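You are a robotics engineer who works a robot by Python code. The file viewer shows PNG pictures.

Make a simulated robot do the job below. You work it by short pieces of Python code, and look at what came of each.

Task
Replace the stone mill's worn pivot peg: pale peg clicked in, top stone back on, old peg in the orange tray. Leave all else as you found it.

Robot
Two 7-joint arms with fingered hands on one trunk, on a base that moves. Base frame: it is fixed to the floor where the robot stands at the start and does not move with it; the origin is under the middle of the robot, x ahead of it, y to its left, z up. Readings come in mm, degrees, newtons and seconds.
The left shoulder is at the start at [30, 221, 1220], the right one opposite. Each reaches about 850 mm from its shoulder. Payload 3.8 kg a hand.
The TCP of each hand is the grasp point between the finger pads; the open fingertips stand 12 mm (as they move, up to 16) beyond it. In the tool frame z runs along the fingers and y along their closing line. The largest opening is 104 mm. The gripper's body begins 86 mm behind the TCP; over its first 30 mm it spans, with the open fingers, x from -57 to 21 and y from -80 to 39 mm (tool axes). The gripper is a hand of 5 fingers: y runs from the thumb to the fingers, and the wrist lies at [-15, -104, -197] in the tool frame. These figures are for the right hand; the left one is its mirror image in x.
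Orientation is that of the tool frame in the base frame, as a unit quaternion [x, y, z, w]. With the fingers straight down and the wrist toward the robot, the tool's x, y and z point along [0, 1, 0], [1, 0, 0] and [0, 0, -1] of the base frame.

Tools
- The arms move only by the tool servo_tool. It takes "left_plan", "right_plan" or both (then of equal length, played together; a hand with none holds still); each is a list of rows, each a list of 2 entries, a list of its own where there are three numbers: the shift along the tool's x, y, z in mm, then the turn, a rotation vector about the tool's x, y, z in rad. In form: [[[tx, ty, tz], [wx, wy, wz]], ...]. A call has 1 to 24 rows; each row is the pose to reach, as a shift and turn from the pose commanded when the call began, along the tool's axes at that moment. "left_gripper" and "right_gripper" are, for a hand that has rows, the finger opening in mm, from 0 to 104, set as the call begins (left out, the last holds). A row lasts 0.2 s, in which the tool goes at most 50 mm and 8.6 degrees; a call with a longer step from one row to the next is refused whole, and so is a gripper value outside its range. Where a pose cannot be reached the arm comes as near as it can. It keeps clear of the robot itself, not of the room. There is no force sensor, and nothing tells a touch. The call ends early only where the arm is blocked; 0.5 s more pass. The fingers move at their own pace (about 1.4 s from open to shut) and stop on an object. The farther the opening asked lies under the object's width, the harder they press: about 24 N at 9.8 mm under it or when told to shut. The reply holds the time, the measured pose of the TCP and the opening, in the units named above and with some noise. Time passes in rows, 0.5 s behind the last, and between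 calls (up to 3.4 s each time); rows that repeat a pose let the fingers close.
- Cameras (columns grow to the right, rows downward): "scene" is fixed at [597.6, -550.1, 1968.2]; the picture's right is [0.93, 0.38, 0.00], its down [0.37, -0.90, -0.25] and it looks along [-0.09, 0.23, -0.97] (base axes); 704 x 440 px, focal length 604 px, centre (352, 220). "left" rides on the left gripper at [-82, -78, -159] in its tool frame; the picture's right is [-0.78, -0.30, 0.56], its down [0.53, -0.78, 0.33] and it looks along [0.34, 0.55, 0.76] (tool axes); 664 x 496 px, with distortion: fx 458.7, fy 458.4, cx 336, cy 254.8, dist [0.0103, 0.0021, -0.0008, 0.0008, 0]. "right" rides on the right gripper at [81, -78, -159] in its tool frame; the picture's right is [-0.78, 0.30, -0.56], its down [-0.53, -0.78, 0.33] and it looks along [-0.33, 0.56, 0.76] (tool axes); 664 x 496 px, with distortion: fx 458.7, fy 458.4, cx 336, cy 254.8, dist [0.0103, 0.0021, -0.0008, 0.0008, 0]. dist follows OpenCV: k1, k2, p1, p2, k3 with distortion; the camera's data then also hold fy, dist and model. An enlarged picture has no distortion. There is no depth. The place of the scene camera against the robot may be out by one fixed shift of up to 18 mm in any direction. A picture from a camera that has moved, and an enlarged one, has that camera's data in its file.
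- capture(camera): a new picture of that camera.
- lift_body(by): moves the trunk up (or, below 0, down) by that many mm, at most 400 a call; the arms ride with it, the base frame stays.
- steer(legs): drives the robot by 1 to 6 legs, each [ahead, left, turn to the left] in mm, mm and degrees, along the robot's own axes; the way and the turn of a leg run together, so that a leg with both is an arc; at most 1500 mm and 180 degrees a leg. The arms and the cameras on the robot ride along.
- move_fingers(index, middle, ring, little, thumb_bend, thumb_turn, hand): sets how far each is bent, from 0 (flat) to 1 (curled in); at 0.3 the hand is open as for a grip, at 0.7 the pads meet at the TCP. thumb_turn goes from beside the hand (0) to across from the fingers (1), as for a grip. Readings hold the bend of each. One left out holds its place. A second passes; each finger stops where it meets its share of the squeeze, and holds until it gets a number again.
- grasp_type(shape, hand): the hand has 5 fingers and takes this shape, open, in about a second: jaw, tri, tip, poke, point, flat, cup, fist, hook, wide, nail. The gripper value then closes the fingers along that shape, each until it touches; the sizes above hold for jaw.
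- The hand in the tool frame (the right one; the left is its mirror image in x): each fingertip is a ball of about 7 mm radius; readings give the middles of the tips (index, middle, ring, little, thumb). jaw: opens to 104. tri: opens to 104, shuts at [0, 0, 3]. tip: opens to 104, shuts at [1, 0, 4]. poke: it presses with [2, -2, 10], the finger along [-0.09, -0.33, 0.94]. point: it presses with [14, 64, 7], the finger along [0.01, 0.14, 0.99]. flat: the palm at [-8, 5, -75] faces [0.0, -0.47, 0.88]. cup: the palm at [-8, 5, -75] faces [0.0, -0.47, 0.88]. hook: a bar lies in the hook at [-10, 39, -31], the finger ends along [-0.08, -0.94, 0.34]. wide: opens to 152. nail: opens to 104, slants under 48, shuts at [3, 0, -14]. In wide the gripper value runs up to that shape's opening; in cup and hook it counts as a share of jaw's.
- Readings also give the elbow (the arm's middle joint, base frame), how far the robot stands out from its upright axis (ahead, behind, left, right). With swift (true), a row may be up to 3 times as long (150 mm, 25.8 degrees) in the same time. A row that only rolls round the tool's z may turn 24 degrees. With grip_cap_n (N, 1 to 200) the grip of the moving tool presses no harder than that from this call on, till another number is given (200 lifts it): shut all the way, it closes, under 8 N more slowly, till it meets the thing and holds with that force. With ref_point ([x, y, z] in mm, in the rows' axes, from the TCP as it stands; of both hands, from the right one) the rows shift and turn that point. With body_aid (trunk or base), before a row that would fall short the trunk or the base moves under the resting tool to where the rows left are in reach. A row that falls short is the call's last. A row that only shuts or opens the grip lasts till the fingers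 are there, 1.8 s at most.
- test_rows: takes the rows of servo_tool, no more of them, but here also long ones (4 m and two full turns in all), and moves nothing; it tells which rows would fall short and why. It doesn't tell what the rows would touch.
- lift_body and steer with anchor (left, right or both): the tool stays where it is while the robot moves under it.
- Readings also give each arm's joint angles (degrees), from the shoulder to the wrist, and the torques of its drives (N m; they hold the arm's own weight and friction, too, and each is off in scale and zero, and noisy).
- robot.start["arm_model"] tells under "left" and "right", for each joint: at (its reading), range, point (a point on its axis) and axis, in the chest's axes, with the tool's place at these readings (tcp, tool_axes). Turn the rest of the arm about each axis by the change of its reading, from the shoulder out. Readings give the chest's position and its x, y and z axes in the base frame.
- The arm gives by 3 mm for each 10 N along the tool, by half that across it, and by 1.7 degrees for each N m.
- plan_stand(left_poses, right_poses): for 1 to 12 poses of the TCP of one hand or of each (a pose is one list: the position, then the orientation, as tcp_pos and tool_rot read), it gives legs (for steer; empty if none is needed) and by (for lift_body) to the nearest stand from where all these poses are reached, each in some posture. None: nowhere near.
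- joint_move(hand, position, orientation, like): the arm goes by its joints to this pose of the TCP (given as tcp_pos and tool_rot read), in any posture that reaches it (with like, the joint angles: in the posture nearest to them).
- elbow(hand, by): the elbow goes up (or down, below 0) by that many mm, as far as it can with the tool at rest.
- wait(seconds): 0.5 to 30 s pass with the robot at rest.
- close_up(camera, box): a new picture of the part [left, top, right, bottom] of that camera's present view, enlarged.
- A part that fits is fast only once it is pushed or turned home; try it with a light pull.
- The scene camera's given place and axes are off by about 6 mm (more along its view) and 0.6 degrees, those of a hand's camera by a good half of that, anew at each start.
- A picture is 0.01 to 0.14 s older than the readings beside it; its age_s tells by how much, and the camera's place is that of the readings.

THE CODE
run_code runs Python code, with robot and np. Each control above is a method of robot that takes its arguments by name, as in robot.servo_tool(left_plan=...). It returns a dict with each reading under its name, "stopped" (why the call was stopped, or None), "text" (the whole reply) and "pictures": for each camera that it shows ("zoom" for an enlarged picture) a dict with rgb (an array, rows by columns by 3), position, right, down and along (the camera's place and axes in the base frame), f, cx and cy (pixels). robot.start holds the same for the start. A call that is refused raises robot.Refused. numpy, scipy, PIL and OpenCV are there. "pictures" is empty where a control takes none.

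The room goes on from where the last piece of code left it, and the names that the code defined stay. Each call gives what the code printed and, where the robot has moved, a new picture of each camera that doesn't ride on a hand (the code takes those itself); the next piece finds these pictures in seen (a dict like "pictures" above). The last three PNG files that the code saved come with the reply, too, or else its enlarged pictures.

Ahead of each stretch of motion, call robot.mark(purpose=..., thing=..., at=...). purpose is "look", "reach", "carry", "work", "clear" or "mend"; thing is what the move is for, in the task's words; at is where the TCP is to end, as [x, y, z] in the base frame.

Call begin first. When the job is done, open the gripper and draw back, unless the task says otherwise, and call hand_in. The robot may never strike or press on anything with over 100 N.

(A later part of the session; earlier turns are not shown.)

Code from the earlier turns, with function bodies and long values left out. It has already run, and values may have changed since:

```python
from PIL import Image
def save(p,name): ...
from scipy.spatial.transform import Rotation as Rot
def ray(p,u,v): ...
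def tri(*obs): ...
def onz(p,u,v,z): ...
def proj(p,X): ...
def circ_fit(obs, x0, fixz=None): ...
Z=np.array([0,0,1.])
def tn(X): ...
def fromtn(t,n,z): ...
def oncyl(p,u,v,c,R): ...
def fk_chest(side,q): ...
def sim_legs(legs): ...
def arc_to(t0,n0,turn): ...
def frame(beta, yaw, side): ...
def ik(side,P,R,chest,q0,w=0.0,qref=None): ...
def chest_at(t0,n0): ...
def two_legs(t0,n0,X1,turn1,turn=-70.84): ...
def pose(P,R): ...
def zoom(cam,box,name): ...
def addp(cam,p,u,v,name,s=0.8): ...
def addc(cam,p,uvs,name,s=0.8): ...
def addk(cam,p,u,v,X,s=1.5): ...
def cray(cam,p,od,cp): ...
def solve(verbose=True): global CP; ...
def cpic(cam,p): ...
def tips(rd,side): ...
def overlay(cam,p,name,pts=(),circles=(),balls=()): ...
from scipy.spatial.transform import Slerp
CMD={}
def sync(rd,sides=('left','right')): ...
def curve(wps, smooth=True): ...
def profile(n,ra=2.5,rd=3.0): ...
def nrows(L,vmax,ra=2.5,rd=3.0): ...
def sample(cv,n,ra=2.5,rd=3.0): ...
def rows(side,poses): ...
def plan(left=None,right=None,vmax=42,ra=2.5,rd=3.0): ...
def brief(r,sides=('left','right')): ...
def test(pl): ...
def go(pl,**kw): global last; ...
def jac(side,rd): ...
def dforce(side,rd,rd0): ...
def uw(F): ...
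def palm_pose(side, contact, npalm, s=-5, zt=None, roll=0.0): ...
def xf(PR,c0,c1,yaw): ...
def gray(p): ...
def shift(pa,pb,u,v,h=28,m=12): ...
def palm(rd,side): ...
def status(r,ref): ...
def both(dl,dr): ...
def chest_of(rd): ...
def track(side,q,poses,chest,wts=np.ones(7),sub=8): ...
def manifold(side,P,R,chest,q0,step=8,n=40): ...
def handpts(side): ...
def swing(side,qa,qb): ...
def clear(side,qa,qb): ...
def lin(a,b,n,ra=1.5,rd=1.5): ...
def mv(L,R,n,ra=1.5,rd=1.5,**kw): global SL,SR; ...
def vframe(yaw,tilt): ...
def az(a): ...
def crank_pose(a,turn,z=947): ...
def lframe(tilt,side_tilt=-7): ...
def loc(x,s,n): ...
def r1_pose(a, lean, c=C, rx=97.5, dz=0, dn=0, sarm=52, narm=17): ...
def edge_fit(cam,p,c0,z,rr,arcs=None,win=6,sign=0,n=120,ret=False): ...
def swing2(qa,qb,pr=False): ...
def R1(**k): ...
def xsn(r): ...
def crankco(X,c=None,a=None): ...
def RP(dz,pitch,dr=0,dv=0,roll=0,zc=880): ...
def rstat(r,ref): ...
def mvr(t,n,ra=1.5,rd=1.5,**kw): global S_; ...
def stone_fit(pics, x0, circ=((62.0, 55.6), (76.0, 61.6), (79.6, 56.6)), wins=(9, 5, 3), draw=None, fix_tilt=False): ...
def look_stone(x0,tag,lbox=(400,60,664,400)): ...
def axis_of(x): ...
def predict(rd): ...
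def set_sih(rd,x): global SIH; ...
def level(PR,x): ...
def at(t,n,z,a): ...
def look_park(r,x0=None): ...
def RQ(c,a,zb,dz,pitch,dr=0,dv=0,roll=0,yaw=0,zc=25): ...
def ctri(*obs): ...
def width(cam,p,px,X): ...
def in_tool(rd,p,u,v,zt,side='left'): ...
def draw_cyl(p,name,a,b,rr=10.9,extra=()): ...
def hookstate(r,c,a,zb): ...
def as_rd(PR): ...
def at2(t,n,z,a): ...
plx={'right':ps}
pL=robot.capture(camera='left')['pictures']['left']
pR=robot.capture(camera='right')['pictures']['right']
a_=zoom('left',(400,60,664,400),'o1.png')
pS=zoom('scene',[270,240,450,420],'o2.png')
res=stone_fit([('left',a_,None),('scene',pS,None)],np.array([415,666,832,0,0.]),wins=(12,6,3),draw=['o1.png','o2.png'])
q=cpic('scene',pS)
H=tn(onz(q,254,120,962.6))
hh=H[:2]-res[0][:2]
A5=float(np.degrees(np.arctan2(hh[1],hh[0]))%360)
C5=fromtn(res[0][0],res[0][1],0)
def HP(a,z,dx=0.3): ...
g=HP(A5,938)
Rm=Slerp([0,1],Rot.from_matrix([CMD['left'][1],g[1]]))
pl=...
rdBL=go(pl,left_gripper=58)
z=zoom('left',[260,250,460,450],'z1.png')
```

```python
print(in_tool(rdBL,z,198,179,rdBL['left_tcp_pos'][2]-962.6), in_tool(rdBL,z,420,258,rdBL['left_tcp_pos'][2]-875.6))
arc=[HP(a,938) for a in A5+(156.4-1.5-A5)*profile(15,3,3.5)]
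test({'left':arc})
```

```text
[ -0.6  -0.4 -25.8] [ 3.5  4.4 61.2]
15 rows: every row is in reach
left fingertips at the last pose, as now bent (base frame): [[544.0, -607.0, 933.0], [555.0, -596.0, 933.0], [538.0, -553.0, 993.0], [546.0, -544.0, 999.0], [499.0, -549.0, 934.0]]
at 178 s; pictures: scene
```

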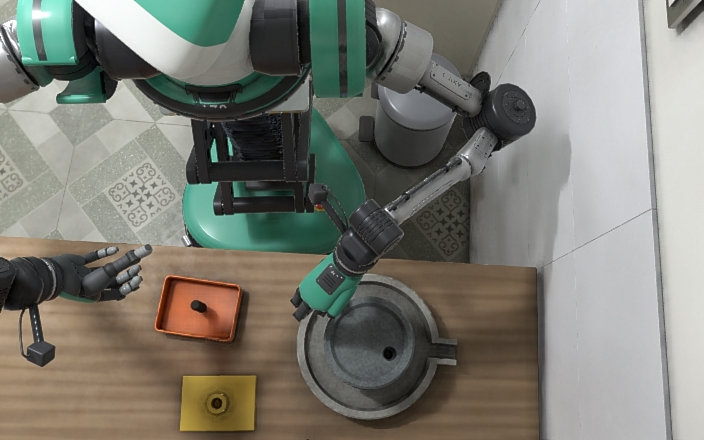

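```python
robot.mark(purpose='work',thing="top stone's crank handle",at=[float(v) for v in arc[-1][0]])
rdBM=go({'left':[CMD['left']]},left_gripper=0,grip_cap_n=20)
print(rdBM['left_fingertips'])
tp=np.array(rdBM['left_fingertips'])
if tp[4,1]<-12 and tp[0,1]>9 and tp[1,1]>9:
    rdBN=go({'left':arc})
    print(rdBN['left_fingertips'],dforce('left',rdBN,rdBL))
z=zoom('left',[260,250,460,450],'z1.png')
pS=zoom('scene',[270,240,450,420],'z2.png')
```

```text
t 180.1 stopped None chest [184.9, -143.0, 1141.4]
left tn [325.2 587.2 937.9] err [-0.6 -0.2 -0.1] rot err [-0.2 -0.2  0.3] gap 15.6 q [37.5, 61.2, -23.5, 131.7, 72.8, -75.2, 4.9] tau [9.32, 5.7, 8.18, 2.42, -0.08, 0.21, -0.15]
TEXT ["left joints allow a turn about the tool's z of: [190.0, -140.0]"]
[[-9.3, 14.3, 4.0], [9.0, 16.2, 3.9], [25.6, -7.2, -59.5], [35.9, -7.3, -65.7], [-1.3, -15.6, 2.6]]
t 183.4 stopped None chest [183.0, -142.9, 1140.6]
left tn [306.  713.3 937.2] err [-1.4 -2.4 -0.8] rot err [ 0.3 -0.1  0.7] gap 13.4 q [59.1, 29.4, -44.3, 109.9, 24.1, -106.9, 62.5] tau [16.72, 2.13, 8.84, 2.32, -2.22, 0.31, 0.05]
TEXT ["left joints allow a turn about the tool's z of: [220.0, -110.0]"]
[[-8.6, 9.8, 3.7], [10.3, 12.6, 3.5], [24.5, -4.9, -65.8], [37.5, -5.6, -70.5], [-0.2, -19.9, 2.6]] (array([-12.8,  12.4,  14.9]), [2.83, 3.77, 2.57])
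at 183 s; pictures: scene, z1.png, z2.png
```

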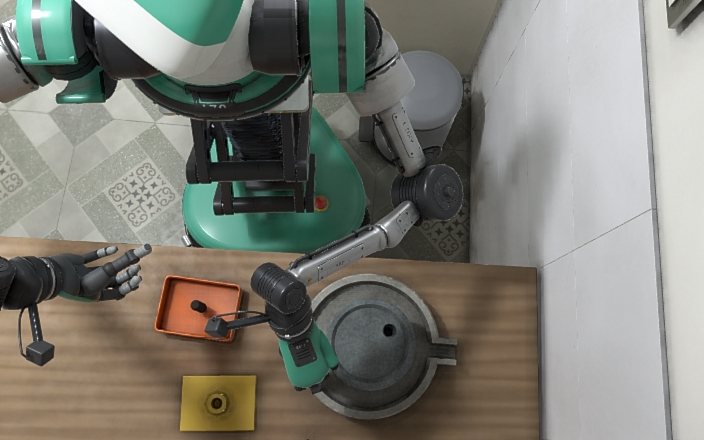

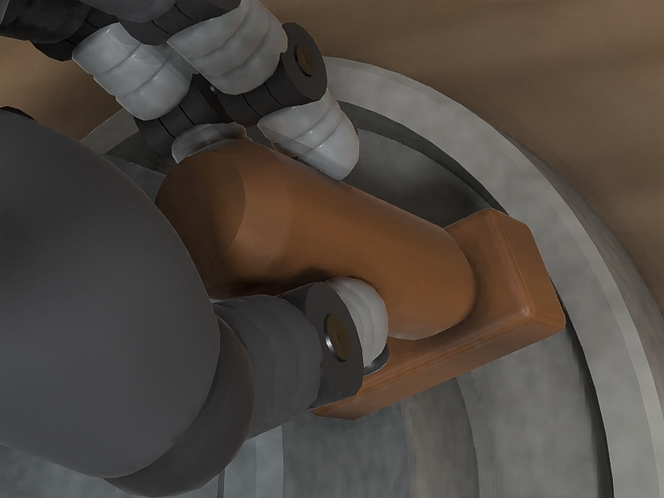

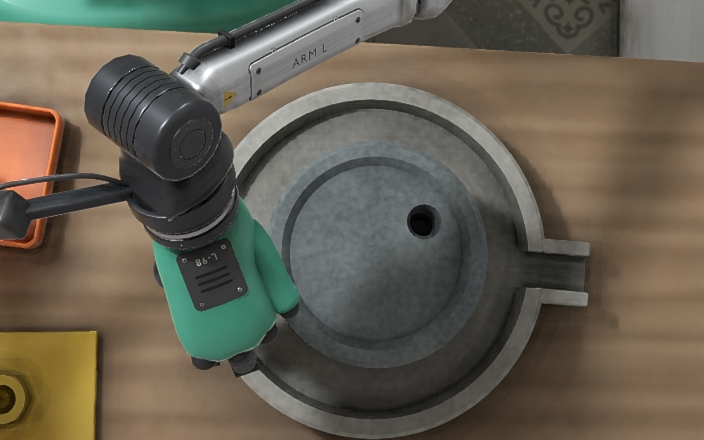

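```python
g=CMD['left']; LE=(fromtn(545,585,1020),frame(22,-3,'left'))
robot.mark(purpose='clear',thing="top stone's crank handle",at=[float(v) for v in LE[0]])
Rm=Slerp([0,1],Rot.from_matrix([g[1],LE[1]]))
pl=plan(left=[(g[0]+40*Z,g[1]),(g[0]+72*Z+fromtn(25,-14,0),Rm(0.1).as_matrix()),(fromtn(430,645,1020),Rm(0.55).as_matrix()),LE],vmax=38,ra=3.5,rd=3.5)
pl['left']=[g,g]+pl['left']
test(pl)
rdBO=go(pl,left_gripper=80,grip_cap_n=200)
a_=zoom('left',(380,40,664,400),'o1.png'); pS=zoom('scene',[270,240,450,420],'o2.png')
res=stone_fit([('left',a_,None),('scene',pS,None)],np.array([415,666,832,0,0.]),wins=(12,6,3),draw=['o1.png','o2.png']); print(res)
pT=zoom('scene',[140,260,280,440],'o3.png')
```

```text
15 rows: every row is in reach
left fingertips at the last pose, as now bent (base frame): [[700.0, -387.0, 1019.0], [717.0, -384.0, 1013.0], [751.0, -356.0, 1071.0], [764.0, -352.0, 1071.0], [699.0, -356.0, 1016.0]]
t 188.5 stopped None chest [184.8, -140.8, 1141.2]
left tn [ 544.7  584.3 1020.3] err [-0.3 -0.7  0.3] rot err [-0.1 -0.2 -0.1] gap 77.8 q [9.3, 60.7, 31.2, 111.6, 87.8, -88.7, 11.7] tau [8.31, 10.13, 7.06, 2.08, 0.19, 0.83, -0.14]
TEXT ["left joints allow a turn about the tool's z of: [90.0, -190.0]"]
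(array([416.1, 667.6, 832. ,   0.1,  -0. ]), 592, 0.19)
at 189 s; pictures: scene, o1.png, o2.png, o3.png
```

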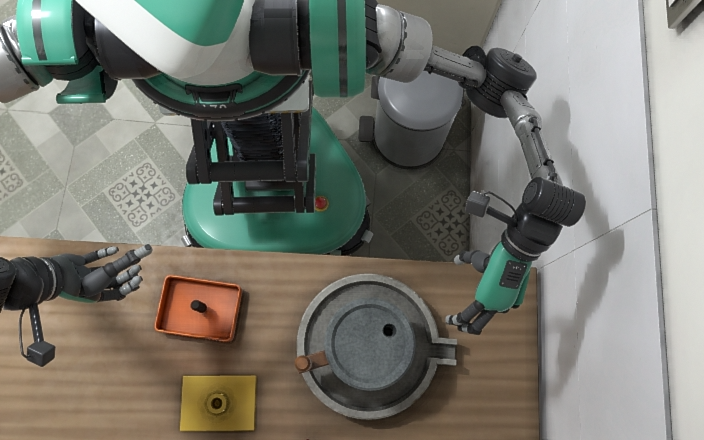

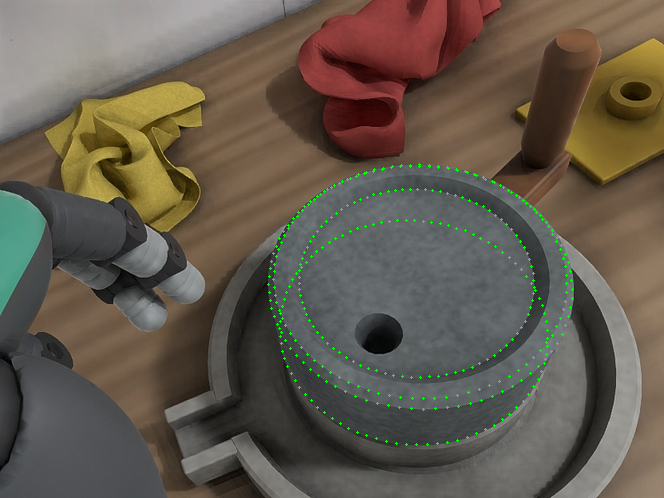

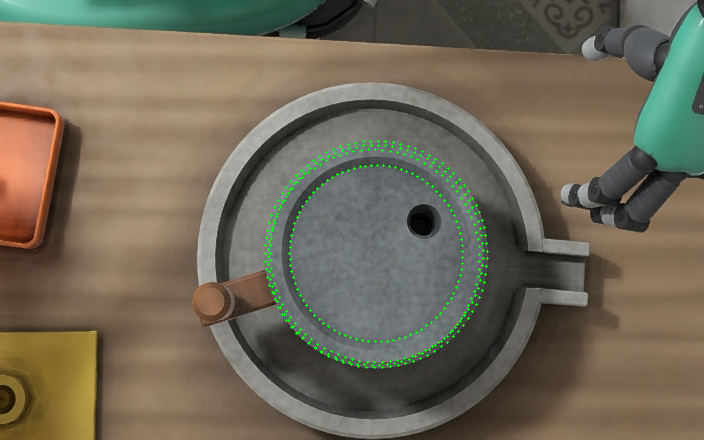

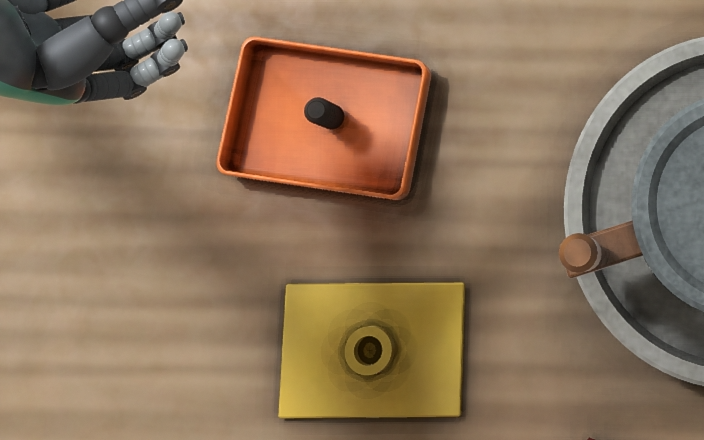

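```python
s0=robot.start['pictures']['scene']['rgb']; s1=robot.capture(camera='scene')['pictures']['scene']['rgb']
Image.fromarray(np.vstack([s0,s1])).save('cmp.png')
H=tn(onz(cpic('scene',pS),211,301,962.6)); hh=H[:2]-res[0][:2]; print(H,np.degrees(np.arctan2(hh[1],hh[0]))%360)
print(rdBO['left_finger_gap'],rdBO['right_finger_gap'])
```

```text
[306.2 709.  962.6] 159.39494298991406
77.8 76.6
at 189 s; pictures: cmp.png
```

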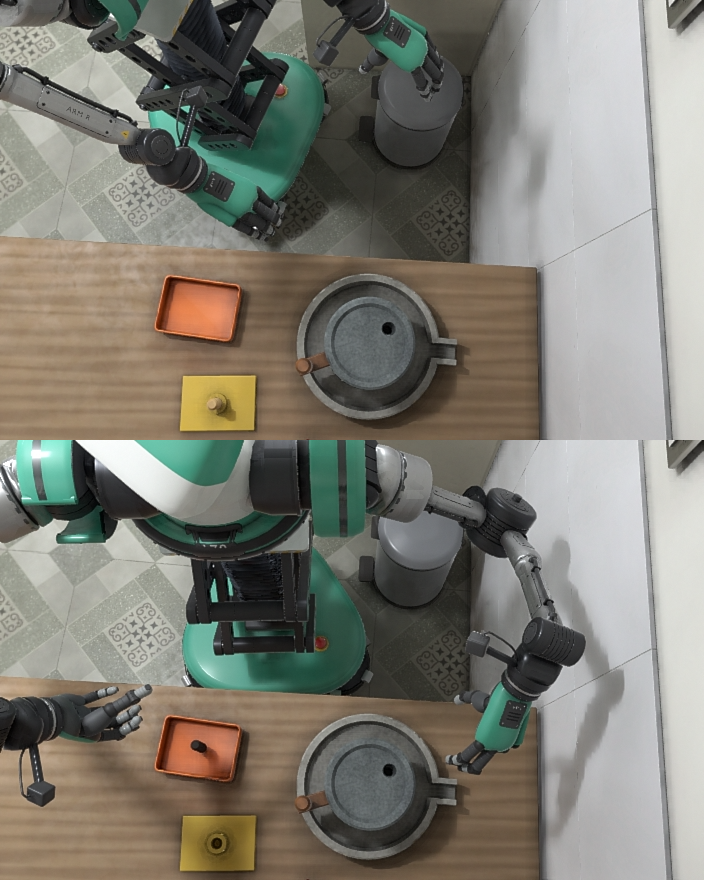

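Request:
hand_in()

```text
Handed in.
```

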